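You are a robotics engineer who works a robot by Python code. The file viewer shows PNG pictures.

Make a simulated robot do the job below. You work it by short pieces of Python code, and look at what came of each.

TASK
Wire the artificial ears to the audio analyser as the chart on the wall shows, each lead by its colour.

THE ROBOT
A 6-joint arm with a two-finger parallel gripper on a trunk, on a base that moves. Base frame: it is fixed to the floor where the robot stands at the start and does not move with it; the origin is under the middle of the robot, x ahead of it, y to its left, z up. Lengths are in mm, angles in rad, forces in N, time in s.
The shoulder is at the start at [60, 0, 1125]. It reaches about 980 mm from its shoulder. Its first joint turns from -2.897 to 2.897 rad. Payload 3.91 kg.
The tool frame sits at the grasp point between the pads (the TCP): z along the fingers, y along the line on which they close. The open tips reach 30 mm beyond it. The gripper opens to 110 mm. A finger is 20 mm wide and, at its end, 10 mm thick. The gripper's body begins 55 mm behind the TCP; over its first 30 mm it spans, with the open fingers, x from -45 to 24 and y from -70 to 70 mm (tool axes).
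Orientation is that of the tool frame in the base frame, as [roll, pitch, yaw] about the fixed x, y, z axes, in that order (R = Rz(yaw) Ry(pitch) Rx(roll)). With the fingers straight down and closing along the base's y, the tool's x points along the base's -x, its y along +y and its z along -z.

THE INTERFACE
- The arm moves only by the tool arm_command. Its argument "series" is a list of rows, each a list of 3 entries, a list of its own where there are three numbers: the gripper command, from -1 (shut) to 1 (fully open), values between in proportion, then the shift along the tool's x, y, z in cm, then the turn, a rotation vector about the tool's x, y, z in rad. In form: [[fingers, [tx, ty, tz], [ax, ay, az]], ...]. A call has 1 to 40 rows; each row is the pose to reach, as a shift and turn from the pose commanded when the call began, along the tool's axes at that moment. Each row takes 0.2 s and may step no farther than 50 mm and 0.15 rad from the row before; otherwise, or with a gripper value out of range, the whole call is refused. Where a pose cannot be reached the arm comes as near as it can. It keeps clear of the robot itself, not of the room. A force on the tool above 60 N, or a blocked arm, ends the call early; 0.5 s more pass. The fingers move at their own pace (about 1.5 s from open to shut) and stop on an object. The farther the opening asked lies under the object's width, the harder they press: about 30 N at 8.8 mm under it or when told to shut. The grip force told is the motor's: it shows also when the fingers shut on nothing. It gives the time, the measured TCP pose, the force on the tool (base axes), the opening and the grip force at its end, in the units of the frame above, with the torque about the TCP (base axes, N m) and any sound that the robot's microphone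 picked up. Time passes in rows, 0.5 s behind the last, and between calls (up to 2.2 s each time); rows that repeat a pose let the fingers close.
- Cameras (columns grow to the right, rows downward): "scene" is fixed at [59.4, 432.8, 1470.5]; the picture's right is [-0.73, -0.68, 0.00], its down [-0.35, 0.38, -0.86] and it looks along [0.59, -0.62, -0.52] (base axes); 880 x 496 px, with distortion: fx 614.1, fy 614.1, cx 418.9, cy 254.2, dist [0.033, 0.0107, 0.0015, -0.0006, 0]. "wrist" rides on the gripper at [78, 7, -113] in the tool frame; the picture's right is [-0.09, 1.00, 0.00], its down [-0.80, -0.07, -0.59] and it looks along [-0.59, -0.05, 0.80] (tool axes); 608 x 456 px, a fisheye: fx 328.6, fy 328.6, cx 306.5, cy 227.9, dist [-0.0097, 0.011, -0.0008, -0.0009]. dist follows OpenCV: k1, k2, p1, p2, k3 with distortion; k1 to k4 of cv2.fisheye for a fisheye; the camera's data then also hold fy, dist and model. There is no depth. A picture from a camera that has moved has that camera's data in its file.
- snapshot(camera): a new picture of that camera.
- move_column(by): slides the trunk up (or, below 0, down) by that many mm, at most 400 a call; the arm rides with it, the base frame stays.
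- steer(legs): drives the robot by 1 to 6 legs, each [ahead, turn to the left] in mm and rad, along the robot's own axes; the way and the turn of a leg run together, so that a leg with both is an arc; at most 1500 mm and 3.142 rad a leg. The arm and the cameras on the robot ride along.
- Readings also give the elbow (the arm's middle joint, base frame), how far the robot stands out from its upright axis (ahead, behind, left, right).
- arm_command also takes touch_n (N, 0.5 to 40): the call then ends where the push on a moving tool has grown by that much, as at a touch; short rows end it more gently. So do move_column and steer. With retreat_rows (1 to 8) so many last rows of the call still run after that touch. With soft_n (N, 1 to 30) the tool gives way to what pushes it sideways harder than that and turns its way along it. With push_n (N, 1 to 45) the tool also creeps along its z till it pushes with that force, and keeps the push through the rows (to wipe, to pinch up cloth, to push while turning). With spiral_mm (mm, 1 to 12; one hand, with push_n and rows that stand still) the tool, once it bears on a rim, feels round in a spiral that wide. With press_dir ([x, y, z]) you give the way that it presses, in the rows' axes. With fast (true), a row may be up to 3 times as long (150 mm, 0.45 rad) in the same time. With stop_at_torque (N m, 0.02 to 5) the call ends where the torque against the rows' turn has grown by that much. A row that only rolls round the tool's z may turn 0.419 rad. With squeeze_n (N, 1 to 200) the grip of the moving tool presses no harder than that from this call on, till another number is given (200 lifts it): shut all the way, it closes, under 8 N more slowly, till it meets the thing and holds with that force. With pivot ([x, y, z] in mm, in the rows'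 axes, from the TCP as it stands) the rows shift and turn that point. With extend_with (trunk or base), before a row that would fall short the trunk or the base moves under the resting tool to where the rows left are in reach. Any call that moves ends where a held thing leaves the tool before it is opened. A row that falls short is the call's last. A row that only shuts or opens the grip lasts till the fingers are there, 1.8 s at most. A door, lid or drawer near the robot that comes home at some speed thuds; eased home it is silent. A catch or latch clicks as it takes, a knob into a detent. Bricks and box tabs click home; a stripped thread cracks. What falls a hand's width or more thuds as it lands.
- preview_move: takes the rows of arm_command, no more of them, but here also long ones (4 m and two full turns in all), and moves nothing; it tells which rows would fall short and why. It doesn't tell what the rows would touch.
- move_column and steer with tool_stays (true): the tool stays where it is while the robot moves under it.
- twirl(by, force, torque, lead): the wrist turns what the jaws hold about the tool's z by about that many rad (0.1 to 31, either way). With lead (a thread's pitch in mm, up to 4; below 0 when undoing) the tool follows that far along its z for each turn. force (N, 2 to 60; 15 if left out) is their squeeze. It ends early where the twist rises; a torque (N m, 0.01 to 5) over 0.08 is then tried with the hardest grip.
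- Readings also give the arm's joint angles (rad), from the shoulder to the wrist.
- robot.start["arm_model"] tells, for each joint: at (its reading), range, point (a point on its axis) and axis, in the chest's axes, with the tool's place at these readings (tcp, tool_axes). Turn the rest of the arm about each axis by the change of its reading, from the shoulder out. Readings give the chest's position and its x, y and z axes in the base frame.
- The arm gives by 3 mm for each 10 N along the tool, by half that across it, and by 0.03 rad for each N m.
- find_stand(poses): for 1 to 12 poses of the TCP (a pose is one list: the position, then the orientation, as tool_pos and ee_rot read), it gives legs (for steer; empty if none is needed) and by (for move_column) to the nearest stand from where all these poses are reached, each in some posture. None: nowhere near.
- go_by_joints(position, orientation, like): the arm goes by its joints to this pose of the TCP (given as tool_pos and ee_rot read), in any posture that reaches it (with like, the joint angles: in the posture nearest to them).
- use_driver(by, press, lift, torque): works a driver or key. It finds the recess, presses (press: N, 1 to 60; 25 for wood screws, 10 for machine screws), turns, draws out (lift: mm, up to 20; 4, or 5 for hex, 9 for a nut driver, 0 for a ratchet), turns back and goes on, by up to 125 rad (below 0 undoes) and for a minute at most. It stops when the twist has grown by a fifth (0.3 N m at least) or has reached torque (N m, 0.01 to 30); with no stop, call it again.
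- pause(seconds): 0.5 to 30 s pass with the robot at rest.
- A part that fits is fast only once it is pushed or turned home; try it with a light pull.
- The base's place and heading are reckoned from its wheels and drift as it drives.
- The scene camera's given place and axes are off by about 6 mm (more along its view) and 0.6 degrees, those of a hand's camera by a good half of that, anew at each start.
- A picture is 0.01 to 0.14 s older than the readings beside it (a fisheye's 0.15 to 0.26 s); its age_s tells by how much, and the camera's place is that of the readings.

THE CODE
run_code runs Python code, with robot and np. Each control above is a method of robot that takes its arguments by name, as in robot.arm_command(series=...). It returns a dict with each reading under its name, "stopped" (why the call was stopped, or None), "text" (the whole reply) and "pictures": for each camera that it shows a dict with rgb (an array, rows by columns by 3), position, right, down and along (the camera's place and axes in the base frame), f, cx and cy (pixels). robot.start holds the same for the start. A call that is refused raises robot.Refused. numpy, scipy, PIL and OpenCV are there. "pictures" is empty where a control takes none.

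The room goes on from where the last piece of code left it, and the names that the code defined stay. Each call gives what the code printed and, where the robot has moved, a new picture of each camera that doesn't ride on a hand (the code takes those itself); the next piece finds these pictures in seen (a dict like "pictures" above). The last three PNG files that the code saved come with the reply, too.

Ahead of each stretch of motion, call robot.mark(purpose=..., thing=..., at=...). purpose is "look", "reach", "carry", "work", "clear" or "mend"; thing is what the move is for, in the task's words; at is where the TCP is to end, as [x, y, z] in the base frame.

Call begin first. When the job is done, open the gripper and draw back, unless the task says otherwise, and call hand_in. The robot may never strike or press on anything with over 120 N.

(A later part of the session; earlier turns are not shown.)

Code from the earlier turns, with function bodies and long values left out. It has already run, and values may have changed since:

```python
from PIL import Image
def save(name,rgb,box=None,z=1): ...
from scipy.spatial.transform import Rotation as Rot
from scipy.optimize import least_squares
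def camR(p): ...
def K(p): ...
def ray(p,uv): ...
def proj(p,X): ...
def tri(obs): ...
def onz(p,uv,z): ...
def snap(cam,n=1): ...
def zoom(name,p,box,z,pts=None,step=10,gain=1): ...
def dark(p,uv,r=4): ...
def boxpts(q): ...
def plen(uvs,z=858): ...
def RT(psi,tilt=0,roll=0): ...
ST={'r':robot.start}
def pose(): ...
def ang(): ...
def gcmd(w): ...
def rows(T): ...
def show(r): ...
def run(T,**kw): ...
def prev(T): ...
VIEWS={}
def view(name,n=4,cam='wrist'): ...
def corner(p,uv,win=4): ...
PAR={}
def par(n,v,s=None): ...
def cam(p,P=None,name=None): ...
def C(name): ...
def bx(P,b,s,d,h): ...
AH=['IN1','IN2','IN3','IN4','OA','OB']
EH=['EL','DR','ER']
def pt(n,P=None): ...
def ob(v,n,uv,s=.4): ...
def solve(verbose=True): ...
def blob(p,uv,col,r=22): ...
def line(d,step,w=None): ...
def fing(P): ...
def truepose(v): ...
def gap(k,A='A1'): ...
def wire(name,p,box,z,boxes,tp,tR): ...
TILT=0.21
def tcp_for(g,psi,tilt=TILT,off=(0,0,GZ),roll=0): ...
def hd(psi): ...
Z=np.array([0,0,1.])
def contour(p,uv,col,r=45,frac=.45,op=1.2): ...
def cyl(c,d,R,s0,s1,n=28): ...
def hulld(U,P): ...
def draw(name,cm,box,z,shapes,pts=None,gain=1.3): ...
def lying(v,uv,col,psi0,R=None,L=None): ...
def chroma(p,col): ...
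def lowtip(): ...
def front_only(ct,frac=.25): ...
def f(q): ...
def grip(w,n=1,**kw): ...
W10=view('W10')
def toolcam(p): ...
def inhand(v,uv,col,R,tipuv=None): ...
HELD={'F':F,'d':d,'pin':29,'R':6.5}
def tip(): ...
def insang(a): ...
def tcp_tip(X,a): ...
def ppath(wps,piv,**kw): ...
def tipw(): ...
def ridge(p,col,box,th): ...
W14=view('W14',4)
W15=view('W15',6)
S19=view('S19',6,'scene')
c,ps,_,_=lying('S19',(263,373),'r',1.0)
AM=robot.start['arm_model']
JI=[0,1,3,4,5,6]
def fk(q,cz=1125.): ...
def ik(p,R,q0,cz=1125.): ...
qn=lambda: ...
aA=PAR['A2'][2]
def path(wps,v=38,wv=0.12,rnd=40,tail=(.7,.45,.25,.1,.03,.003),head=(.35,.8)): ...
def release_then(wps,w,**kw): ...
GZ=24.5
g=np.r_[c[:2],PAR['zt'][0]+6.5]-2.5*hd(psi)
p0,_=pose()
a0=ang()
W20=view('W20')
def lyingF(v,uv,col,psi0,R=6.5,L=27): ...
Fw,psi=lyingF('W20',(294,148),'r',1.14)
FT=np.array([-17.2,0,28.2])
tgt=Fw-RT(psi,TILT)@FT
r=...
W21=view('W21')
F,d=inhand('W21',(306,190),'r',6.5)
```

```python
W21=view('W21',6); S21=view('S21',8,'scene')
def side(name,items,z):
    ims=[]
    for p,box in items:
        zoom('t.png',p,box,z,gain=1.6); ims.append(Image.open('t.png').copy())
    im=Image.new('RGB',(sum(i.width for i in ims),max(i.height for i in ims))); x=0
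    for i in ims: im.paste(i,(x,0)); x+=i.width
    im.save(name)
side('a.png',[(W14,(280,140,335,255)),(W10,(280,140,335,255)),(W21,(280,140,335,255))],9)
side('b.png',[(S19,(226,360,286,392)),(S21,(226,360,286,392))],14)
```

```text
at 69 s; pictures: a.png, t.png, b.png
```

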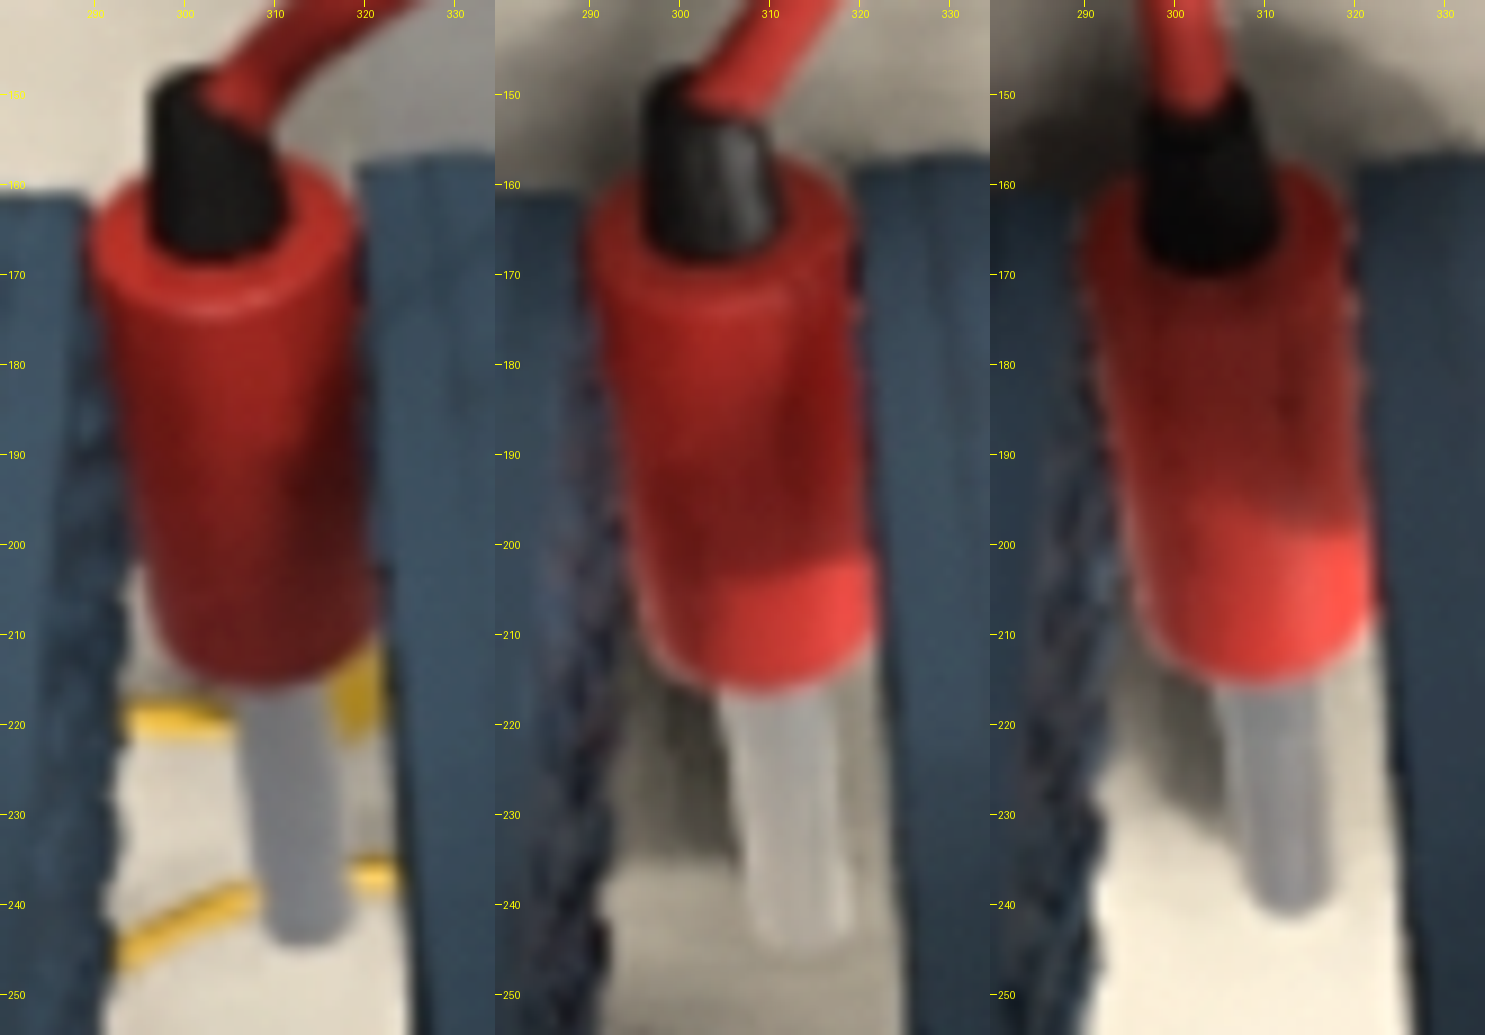

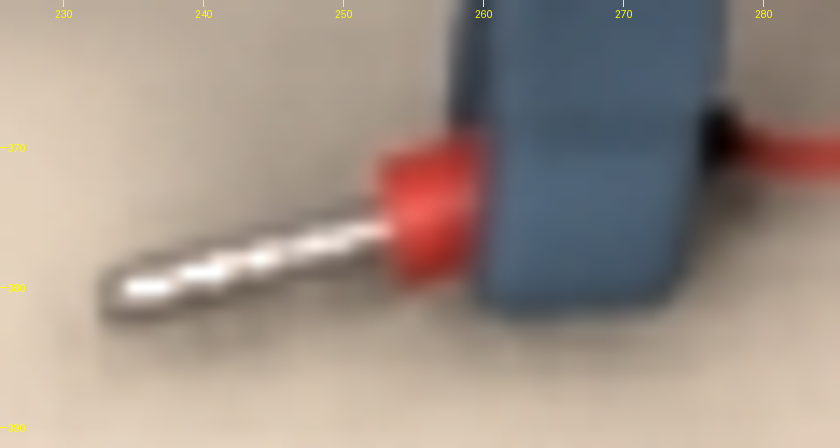

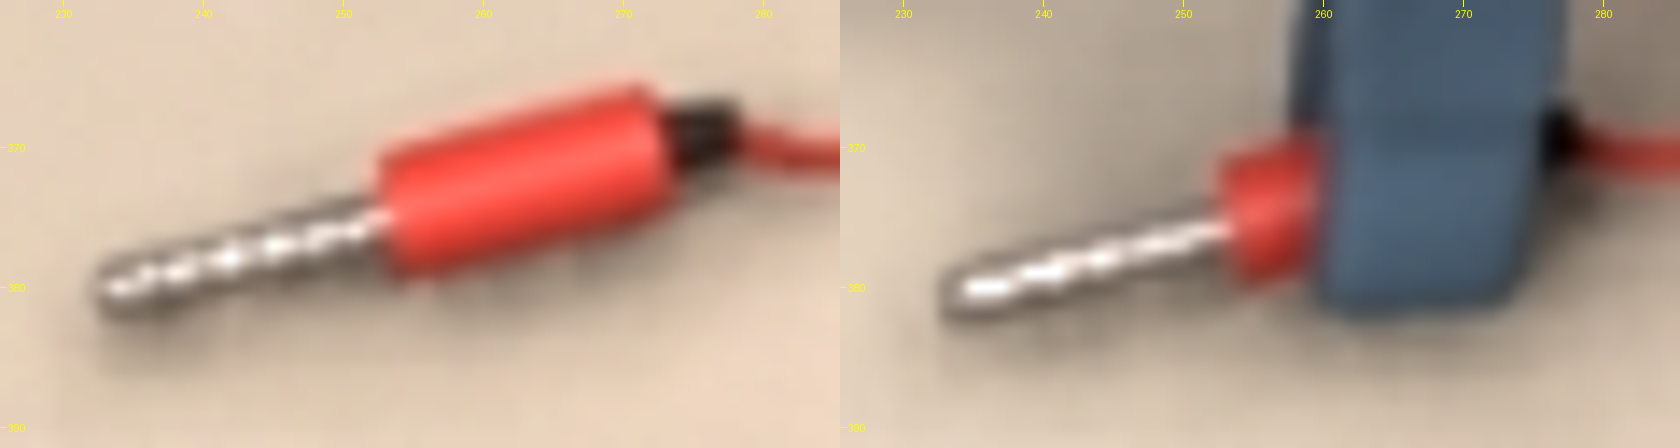

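```python
from scipy.optimize import brentq
tc=toolcam(W10)
def fr(pitch): return np.array([-np.cos(pitch),0,np.sin(pitch)]),np.array([-np.sin(pitch),0,-np.cos(pitch)])
def vof(F,pitch,s,rr):
    d,up=fr(pitch); return proj(tc,F+s*d+rr*up)[1]
F0=np.array([-17.26,.46,28.39]); RR=[3.6,6.5,3.17]
SS=[brentq(lambda s:vof(F0,.209,s,rr)-v,-60,60) for rr,v in zip(RR,[168.9,216.3,245.7])]; print(SS)
def fitpitch(vs,v,R=6.5,SS=SS,RR=RR,sz=.6,ref=None):
    p=ref or VIEWS[v]; z=PAR['zt'][0]+R
    def f(q):
        F=np.array([q[0],.4,q[1]]); return np.r_[[(vof(F,q[2],s,rr)-m)/.25 for s,rr,m in zip(SS,RR,vs) if m],((p['tp']+p['tR']@F)[2]-z)/sz]
    s=least_squares(f,[-17,28,.21],x_scale=[1,1,.02]); print(s.x.round(3).tolist(),s.fun,np.sqrt(np.diag(np.linalg.inv(s.jac.T@s.jac))).round(3).tolist())
    return np.array([s.x[0],.4,s.x[1]]),fr(s.x[2])[0]
fitpitch([169.0,215.9,244.9],'W10')
F,d=fitpitch([170.0,215.3,241.8],'W21')
print(proj(tc,F+28*d))
tp,tR=pose(); print('tip z',(tp+tR@(F+27*d))[2]-PAR['zt'][0])
draw('b.png',C('S21'),(226,360,286,392),16,[tp+cyl(F,d,6.5,-27,0)@tR.T,tp+cyl(F,d,3.17,0,28)@tR.T],gain=1.5)
```

```text
[-27.726290118743165, 0.12728492754089873, 28.245075787496837]
[-16.993, 28.4, 0.222] [-0.15  0.29 -0.12 -0.1 ] [0.482, 0.688, 0.007]
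[-15.511, 27.315, 0.284] [ 0.03 -0.06  0.02  0.02] [0.48, 0.691, 0.006]
[312.65 236.99]
tip z 4.525153336548101
at 69 s; pictures: b.png
```

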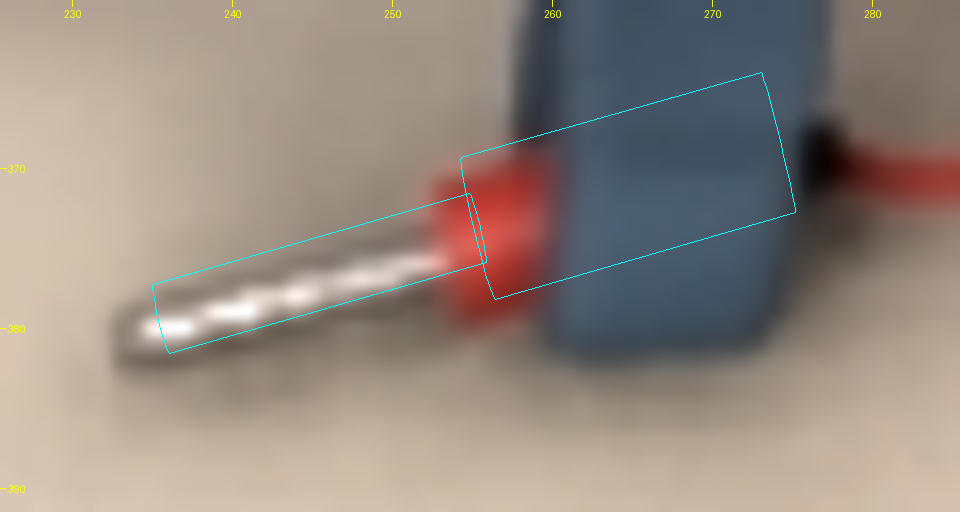

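```python
HELD.update(F=F,d=d); aA=PAR['A2'][2]; A=insang(aA); H=pt('A2.IN2'); t0=tipw(); print(A,H,t0)
T=ppath([(t0+[-3,-5,55],(1.09,.22),0),((610,50,965),(.7,.25),0),((465,-25,945),(.25,A[1]),0),((420,-85,905),A,0),((423,-135,893),A,0)],tip(),v=27,rnd=[30,60,50,30])
robot.mark(purpose='carry',thing='red lead, second plug, to IN 2',at=tcp_tip(H-6*hd(aA),aA).round(1).tolist())
prev(T); r=run(T)
W22=view('W22',4); S22=view('S22',4,'scene')
draw('a.png',toolcam(W22),(0,20,608,300),3,[cyl(F,d,6.5,-27,0),cyl(F,d,3.17,0,28)],gain=1.3,pts=proj(C('W22'),[pt('A2.'+k) for k in AH]))
```

```text
(np.float64(0.09355021622739618), np.float64(0.2836228657013815)) [ 443.09 -205.24  889.73] [713.16 137.33 856.38]
24 rows: every row is in reach
stopped: None | t 72.8 pos [373.8, -89.7, 931.2] ang [0.113, 0.282, 0.003] F [-0.2, 0.6, 0.3] T [-0.01, 0.01, 0.01] w 12.8 30.0 q [0.36, 0.031, 0.0, 2.56, 0.419, 0.323, -0.853]
  > out of reach, approached as far as the arm can: row 18 (row 18: joint 3 at its end (1 is at the shoulder); short by 13.0 mm and 0.017 rad)
  > joints allow a turn about the tool's z of: [3.84, -2.094]
  > stops so far: 1, the hardest at 66 N
at 73 s; pictures: scene, a.png
```

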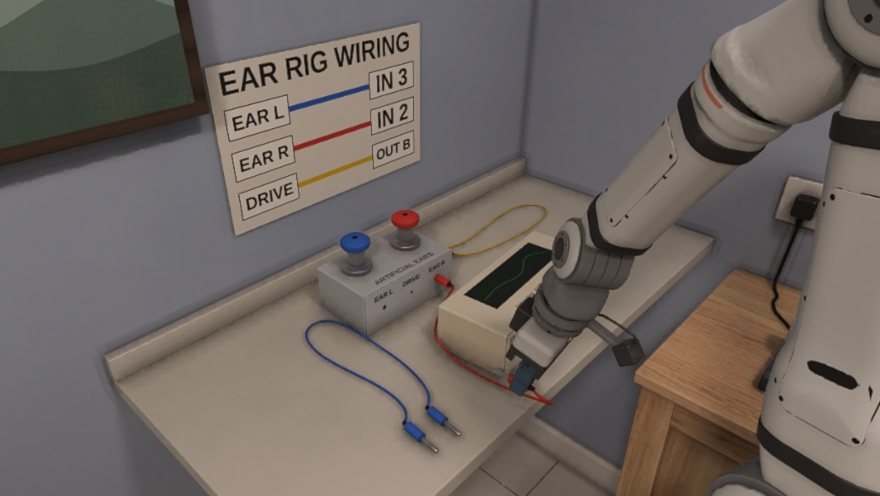

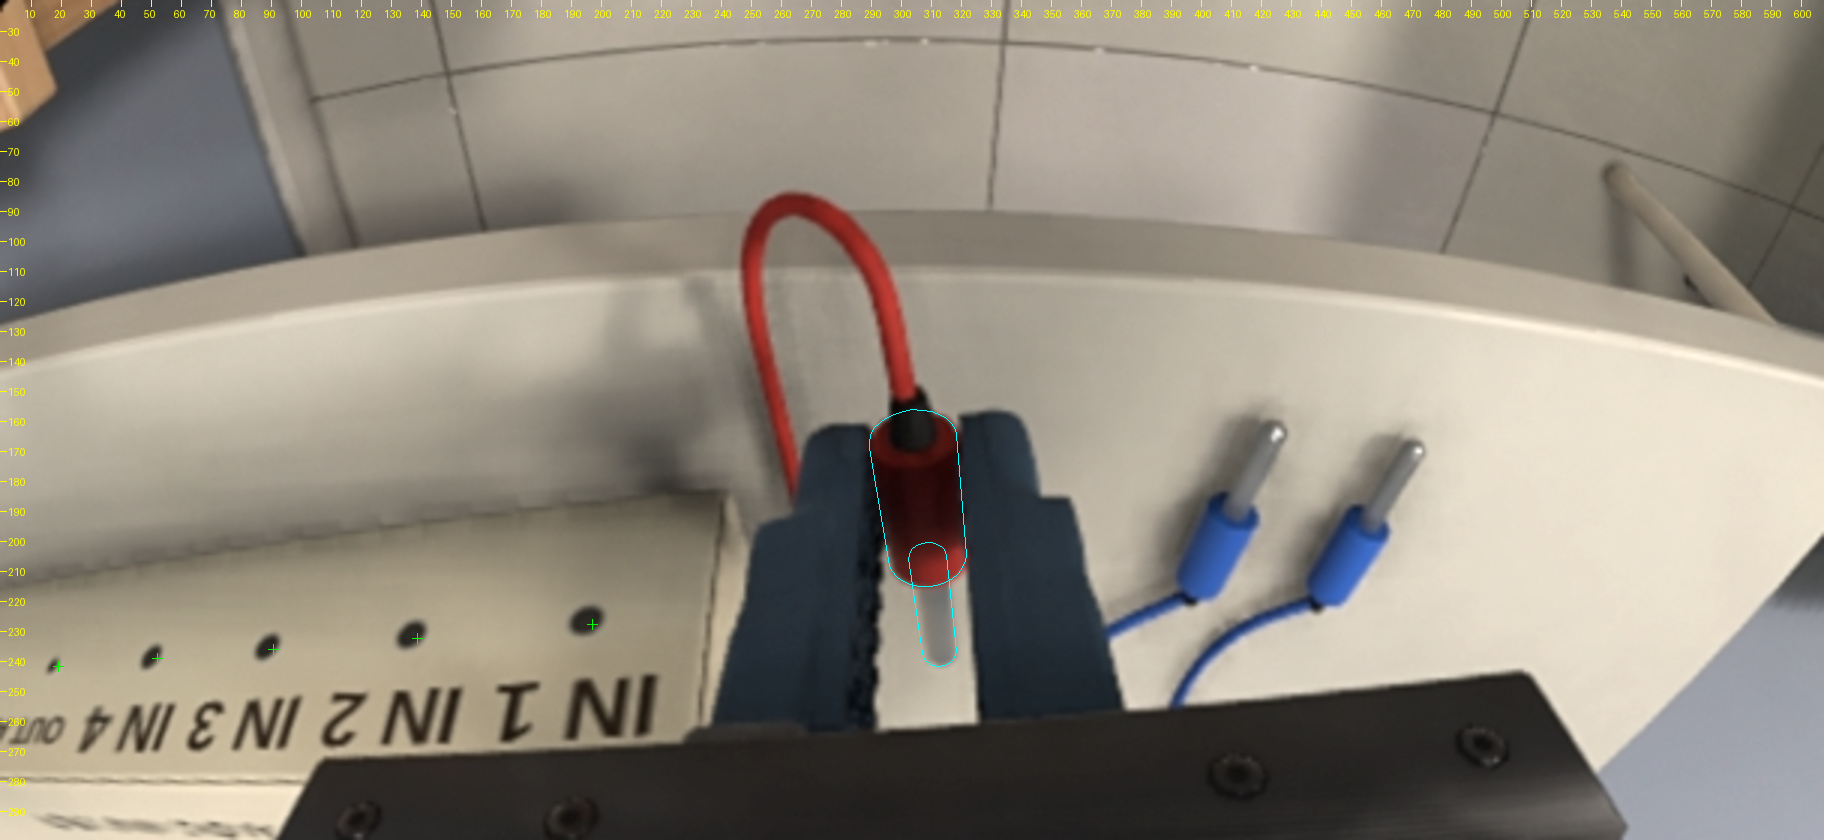

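```python
print(T[16:19].round(2))
for k in AH[:5]: ob('W22','A2.'+k,dark(W22,proj(C('W22'),pt('A2.'+k))-[1.5,1],9 if k in('IN1','IN2','IN3') else 6),.3)
par('v_W22',np.zeros(6),[1.5]*3+[.004]*3)
for k in('DR','EL'): ob('W15','E0.'+k,dark(W15,proj(C('W15'),pt('E0.'+k)),9),.3)
par('v_W15',np.zeros(6),[.6]*3+[.0015]*3)
ob('W22','b1',blob(W22,(405,203),'b'),.8);ob('W22','b2',blob(W22,(449,205),'b'),.8)
solve(False); print(PAR['A2'].tolist(),PAR['Ahh'],PAR['hh'],PAR['zt'],PAR['wp'],PAR['wr']*1000,PAR['v_W22'][:3])
aA=PAR['A2'][2]; A=insang(aA); H=pt('A2.IN2'); t0=tipw(); print(H,t0)
T=ppath([((425,-135,893),A,0),(H-13*hd(aA)+[0,12,0],A,0),(H-9*hd(aA),A,0)],tip(),v=5,wv=.03,rnd=[25,8],tail=(.6,.3,.1,.01))
prev(T)
```

```text
[[ 378.27  -80.98  934.76    0.13    0.28    0.      0.  ]
 [ 370.72 -102.09  924.76    0.1     0.28    0.      0.  ]
 [ 370.47 -119.29  919.91    0.09    0.28    0.      0.  ]]
cost 33.34957940093577 n 97
[436.1551970573797, -131.20049498704944, 0.09244316590254656] [38.07] [37.5] [851.73] [-5.12 -0.14  2.25] [-5.53 -8.3   3.84] [-0.19  0.82  1.23]
[ 443.   -205.05  889.8 ] [424.92 -83.43 909.23]
29 rows: every row is in reach
at 73 s; pictures: scene
```

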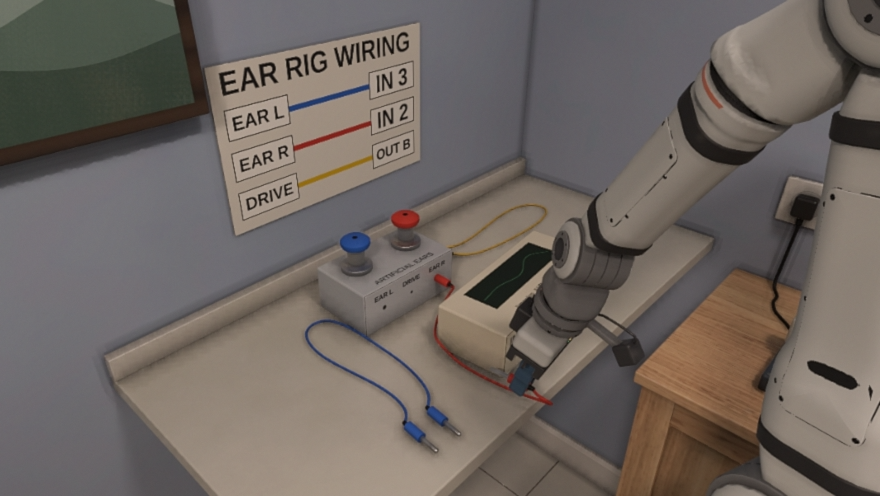

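```python
T=ppath([((426,-150,895),A,0)],tip(),v=18,wv=.03,tail=(.7,.4),head=(.4,.8))
r=run(T); print(tipw(),'wanted',(426,-150,895))
T=ppath([(H-12*hd(aA)+[0,10,0],A,0),(H-6*hd(aA),A,0)],tip(),v=5,wv=.03,rnd=[10],tail=(.6,.3,.1,.01),head=(.8,))
r=run(T,touch_n=5); print(tipw(),H)
W23=view('W23',6); S23=view('S23',6,'scene')
def check(v,hole,name='a.png'):
    F,d=HELD['F'],HELD['d']; p=VIEWS[v]; b=hole.split('.')[0]; ks=AH if b[0]=='A' else EH
    draw(name,toolcam(p),(270,190,360,275),12,[cyl(F,d,HELD['R'],-27,0),cyl(F,d,HELD.get('r',3.17),0,HELD['pin']-1)],gain=1.5,pts=proj(C(v),pt(hole)))
    zoom('b.png',p,(0,20,608,310),3,step=20,gain=1.3,pts=proj(C(v),[pt(b+'.'+k) for k in ks]))
check('W23','A2.IN2')
```

```text
stopped: None | t 74.4 pos [376.0, -156.6, 916.0] ang [0.097, 0.289, -0.003] F [0.2, 0.4, 0.0] T [-0.01, -0.01, -0.01] w 12.8 30.5 q [0.562, 0.131, 0.0, 2.498, 0.571, 0.328, -1.182]
  > joints allow a turn about the tool's z of: [4.189, -1.745]
  > stops so far: 1, the hardest at 66 N
[ 427.38 -151.31  894.39] wanted (426, -150, 895)
stopped: None | t 77.6 pos [386.0, -211.6, 910.7] ang [0.091, 0.281, 0.002] F [0.8, 1.1, -0.1] T [0.05, -0.01, 0.01] w 12.8 29.8 q [0.677, 0.22, 0.0, 2.388, 0.553, 0.38, -1.269]
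  > joints allow a turn about the tool's z of: [4.189, -1.745]
  > stops so far: 1, the hardest at 66 N
[ 437.22 -206.49  888.68] [ 443.   -205.05  889.8 ]
at 78 s; pictures: scene, a.png, b.png
```

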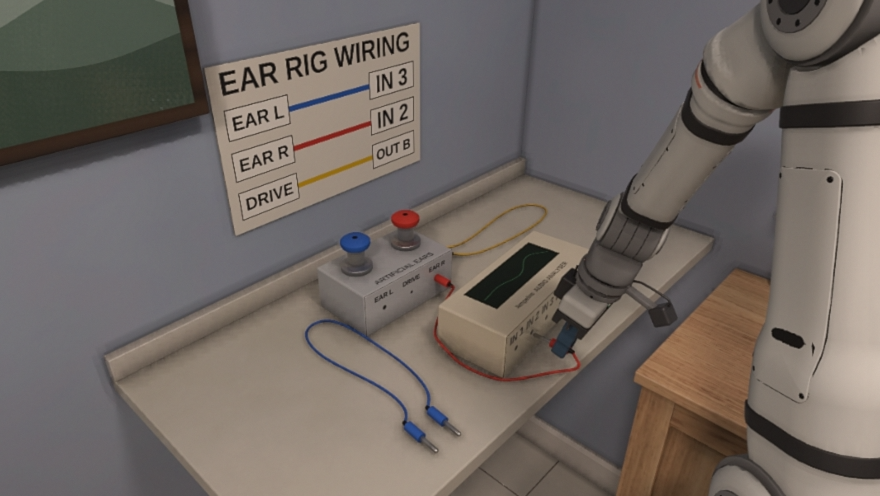

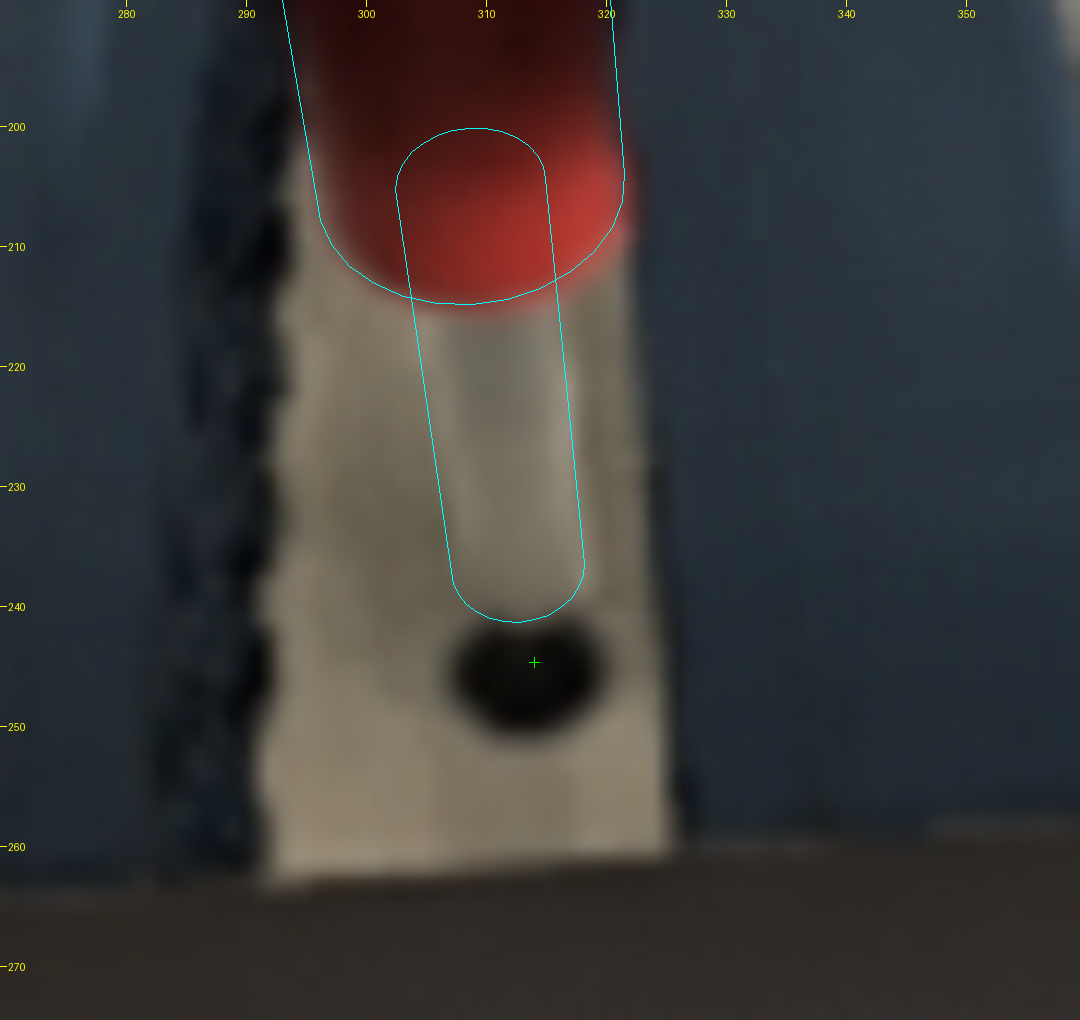

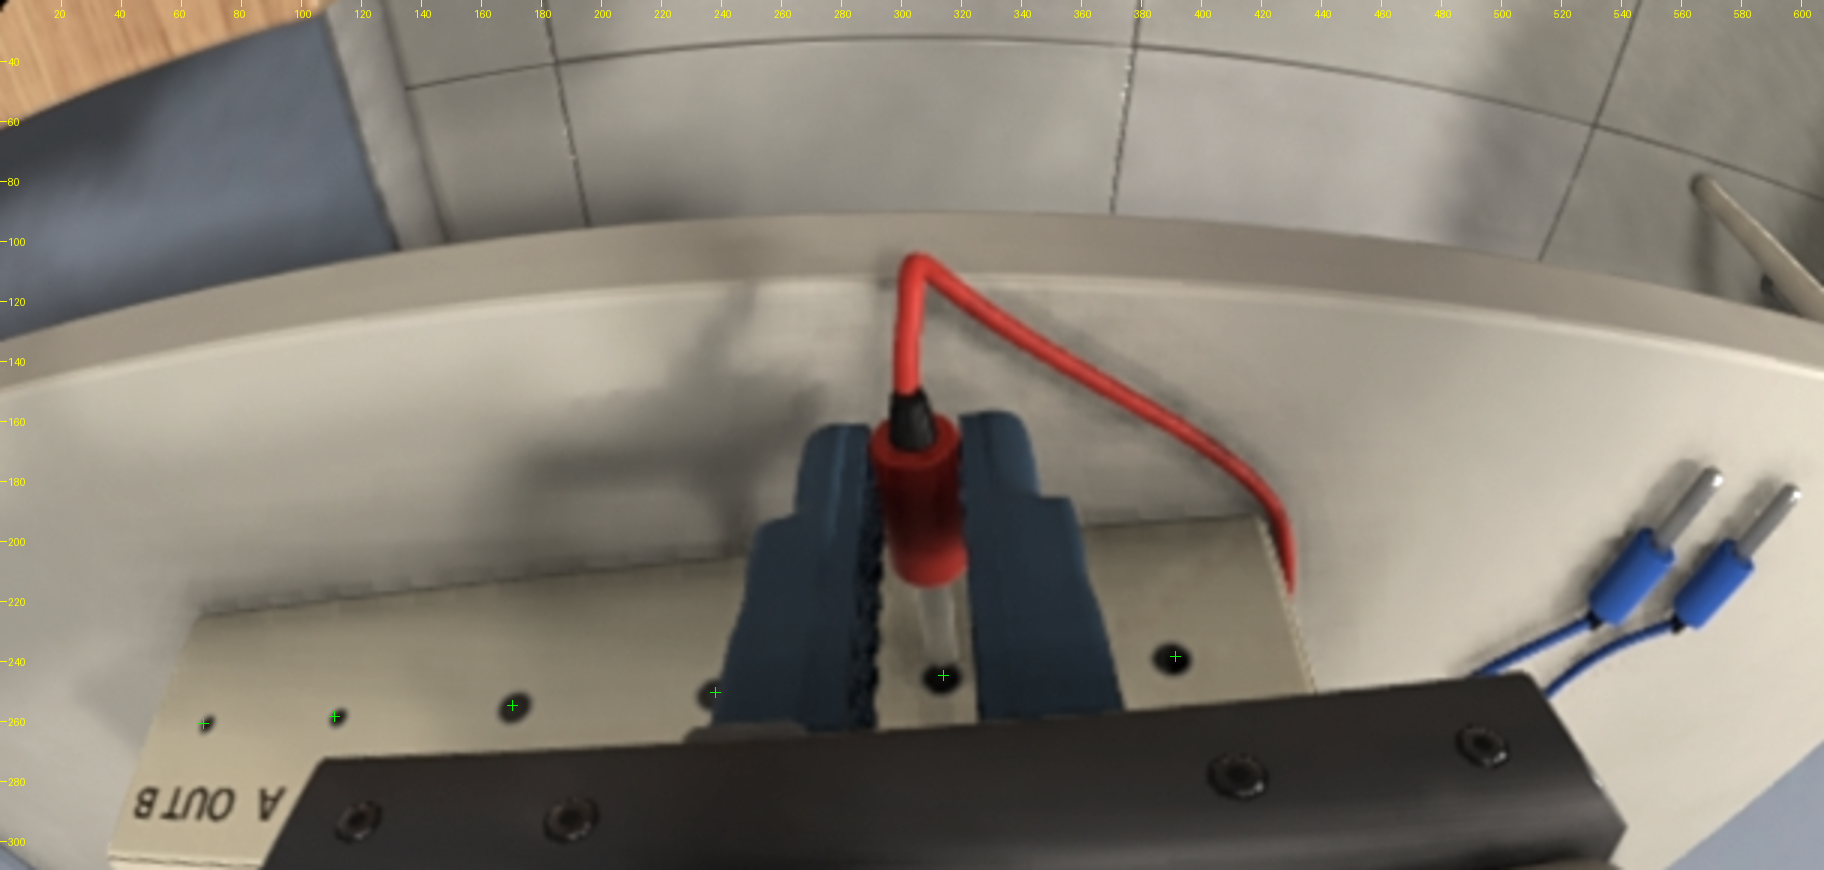

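```python
for k,rr in [('IN1',10),('IN4',9),('OA',6),('OB',5)]: ob('W23','A2.'+k,dark(W23,proj(C('W23'),pt('A2.'+k)),rr),.25)
ob('W23','A2.IN2',(313.3,245.4),.35)
par('v_W23',np.zeros(6),[.8]*3+[.002]*3)
solve(False); print(PAR['A2'].tolist(),PAR['Ahh'],PAR['Ah'],PAR['v_W23'][:3])
def offset(v,hole):
    """hole relative to the pin's tip, from the picture: along the pin, to its left, up"""
    cm=C(v); tcm=toolcam(VIEWS[v]); X=tcm['position']+camR(tcm)@camR(cm).T@(pt(hole)-cm['position']); e=X-tip(); d=HELD['d']
    up=np.cross(d,[0,1,0]); up*=np.sign(-up[2])/np.linalg.norm(up); lf=np.cross(up,d); lf*=np.sign(lf[1])
    return np.array([e@d,e@lf,e@up])
print(offset('W15','E0.ER') if 0 else '',offset('W23','A2.IN2'))
draw('a.png',C('S23'),(505,310,595,375),12,[VIEWS['W23']['tp']+cyl(F,d,6.5,-27,0)@VIEWS['W23']['tR'].T,VIEWS['W23']['tp']+cyl(F,d,3.17,0,28)@VIEWS['W23']['tR'].T],gain=1.6,pts=proj(C('S'),pt('A2.IN2')))
```

```text
cost 35.18225712693227 n 102
[436.6439066019619, -131.24710396450695, 0.09230134845741568] [37.89] [ 28.39  74.49 120.35 166.27 215.24 261.  ] [-0.9   0.04  0.19]
 [ 7.23 -0.14  0.8 ]
at 78 s; pictures: a.png
```

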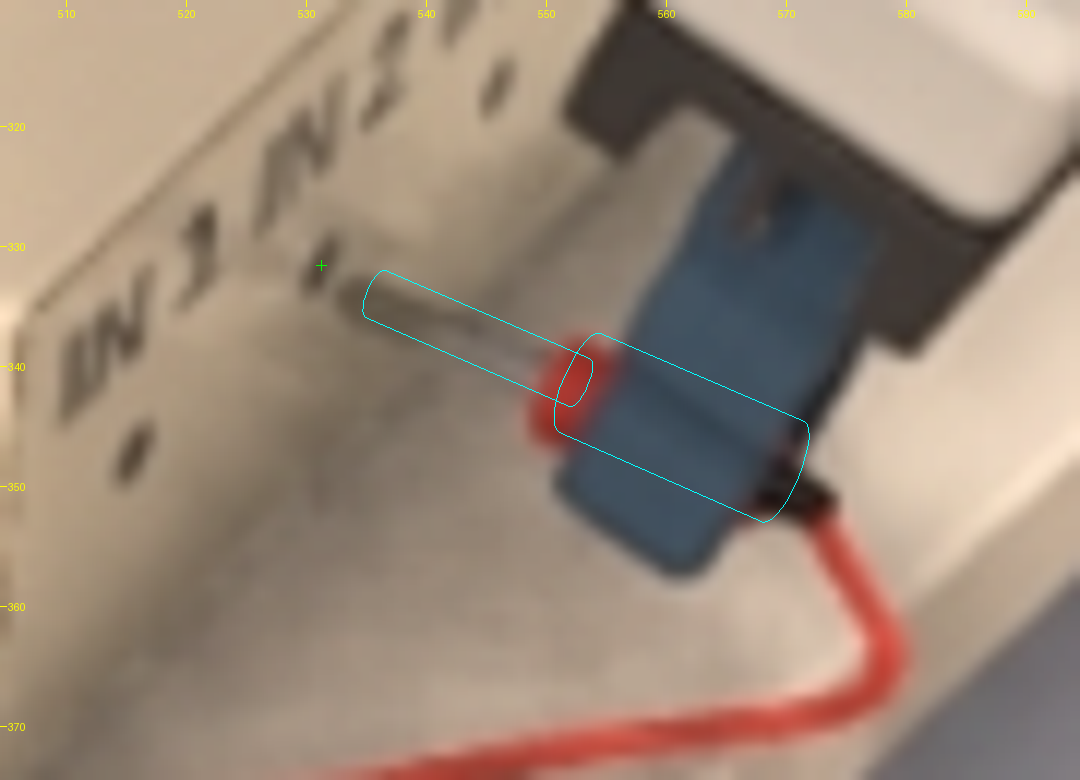

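```python
def seg(pts,step):
    p0,_=pose(); a=ang(); a[0]+=2*np.pi*np.round((ST['psi']-a[0])/(2*np.pi)); out=[]; last=np.zeros(3)
    for P,st in zip(pts,step):
        P=np.array(P,float); n=max(1,int(np.ceil(np.linalg.norm(P-last)/st)))
        out+=[np.r_[p0+last+(P-last)*(i+1)/n,a,ST['w']] for i in range(n)]; last=P
    return np.array(out)
aA=PAR['A2'][2]; H=pt('A2.IN2'); n=hd(aA)
robot.mark(purpose='work',thing='red plug into IN 2',at=tcp_tip(H+29*n,aA).round(1).tolist())
r=run(seg([3*n+1.3*Z,10*n+1.3*Z,22*n+1.3*Z],[1.6,1.6,3]),touch_n=6); dep=(tipw()-H)@n; print('depth',dep,tipw()-H)
if dep>9:
    r=run(seg([(29-dep+6)*n],[1.1]),touch_n=14); print('depth',(tipw()-H)@n,tipw()-H)
W24=view('W24',4); check('W24','A2.IN2')
```

```text
stopped: stopped in row 12: the force on the tool changed by as much as was asked; the commanded pose now lies on the row's line, as far along as the tool got | t 80.6 pos [401.6, -209.7, 912.5] ang [0.092, 0.287, 0.0] F [3.0, -0.6, -0.2] T [0.0, -0.06, 0.03] w 12.8 30.1 q [0.648, 0.234, 0.0, 2.354, 0.527, 0.387, -1.213]
  > joints allow a turn about the tool's z of: [4.189, -1.745]
  > stops so far: 1, the hardest at 66 N
  > stopped in row 12: the force on the tool changed by as much as was asked; the commanded pose now lies on the row's line, as far along as the tool got
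depth 9.482775589413276 [9.44 0.85 0.96]
stopped: stopped in row 15: the force on the tool changed by as much as was asked; the commanded pose now lies on the row's line, as far along as the tool got | t 84.1 pos [410.6, -208.5, 913.6] ang [0.085, 0.281, 0.002] F [-0.3, 0.4, 2.1] T [0.06, -0.05, 0.02] w 12.8 29.8 q [0.628, 0.248, 0.0, 2.332, 0.494, 0.393, -1.155]
  > joints allow a turn about the tool's z of: [4.189, -1.745]
  > stops so far: 1, the hardest at 66 N
  > stopped in row 15: the force on the tool changed by as much as was asked; the commanded pose now lies on the row's line, as far along as the tool got
depth 18.425450468042065 [18.34  1.72  1.75]
at 84 s; pictures: scene, a.png, b.png
```

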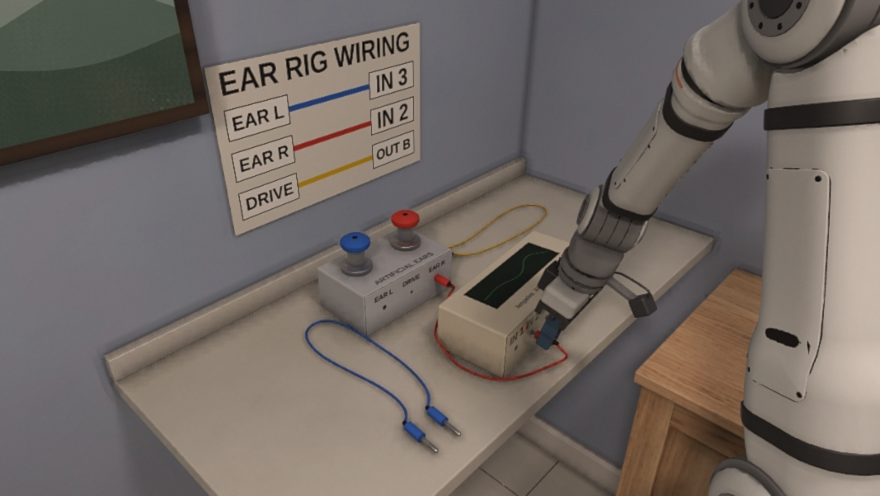

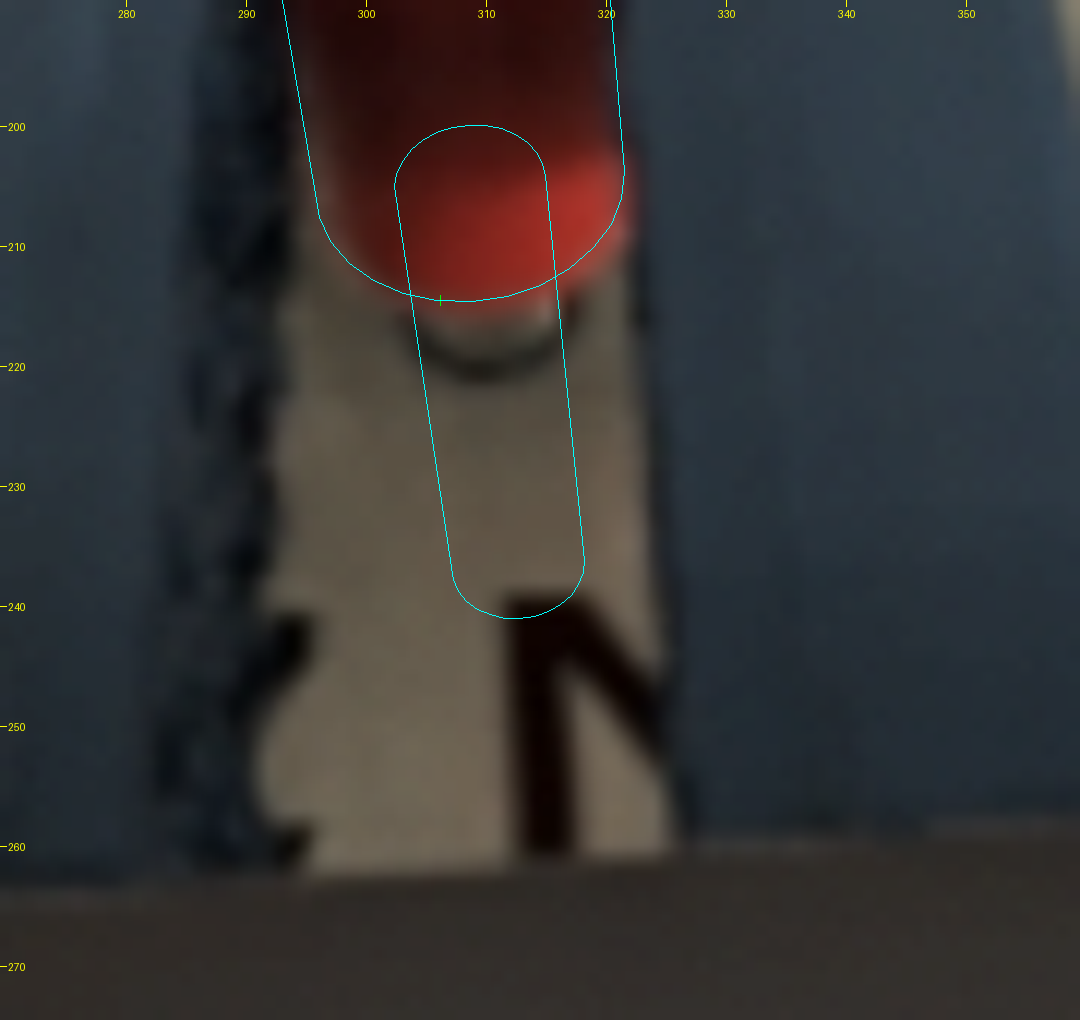

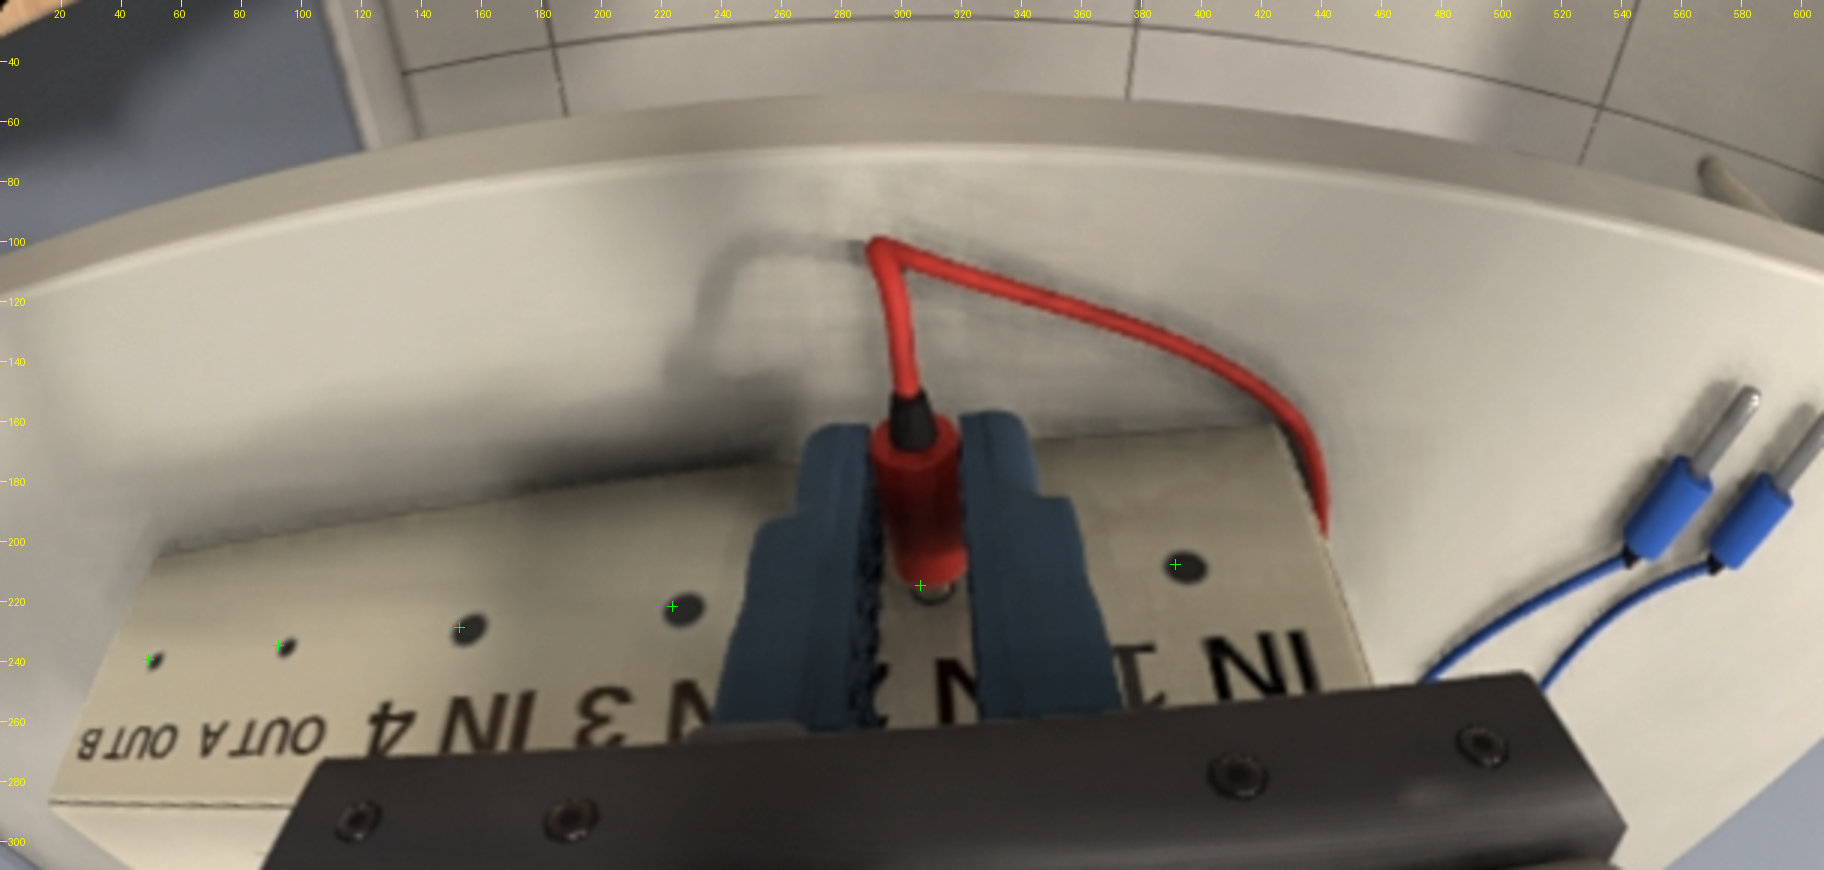

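```python
r=run(seg([15*n],[1.0]),touch_n=16); print('depth',(tipw()-H)@n,tipw()-H)
W25=view('W25',4); check('W25','A2.IN2')
print([dark(W25,proj(C('W25'),pt('A2.'+k)),11) for k in('IN1','IN4')])
```

```text
stopped: None | t 87.2 pos [419.7, -206.8, 913.5] ang [0.083, 0.273, 0.002] F [-15.8, -0.3, 5.2] T [-0.01, 0.1, 0.02] w 12.8 29.7 q [0.607, 0.264, 0.0, 2.306, 0.457, 0.401, -1.1]
  > joints allow a turn about the tool's z of: [4.014, -1.92]
  > heard: snap
  > stops so far: 1, the hardest at 66 N
depth 27.46563850386679 [27.28  3.31  1.24]
[array([396.52, 198.29]), array([150.26, 220.94])]
at 87 s; pictures: scene, a.png, b.png
```

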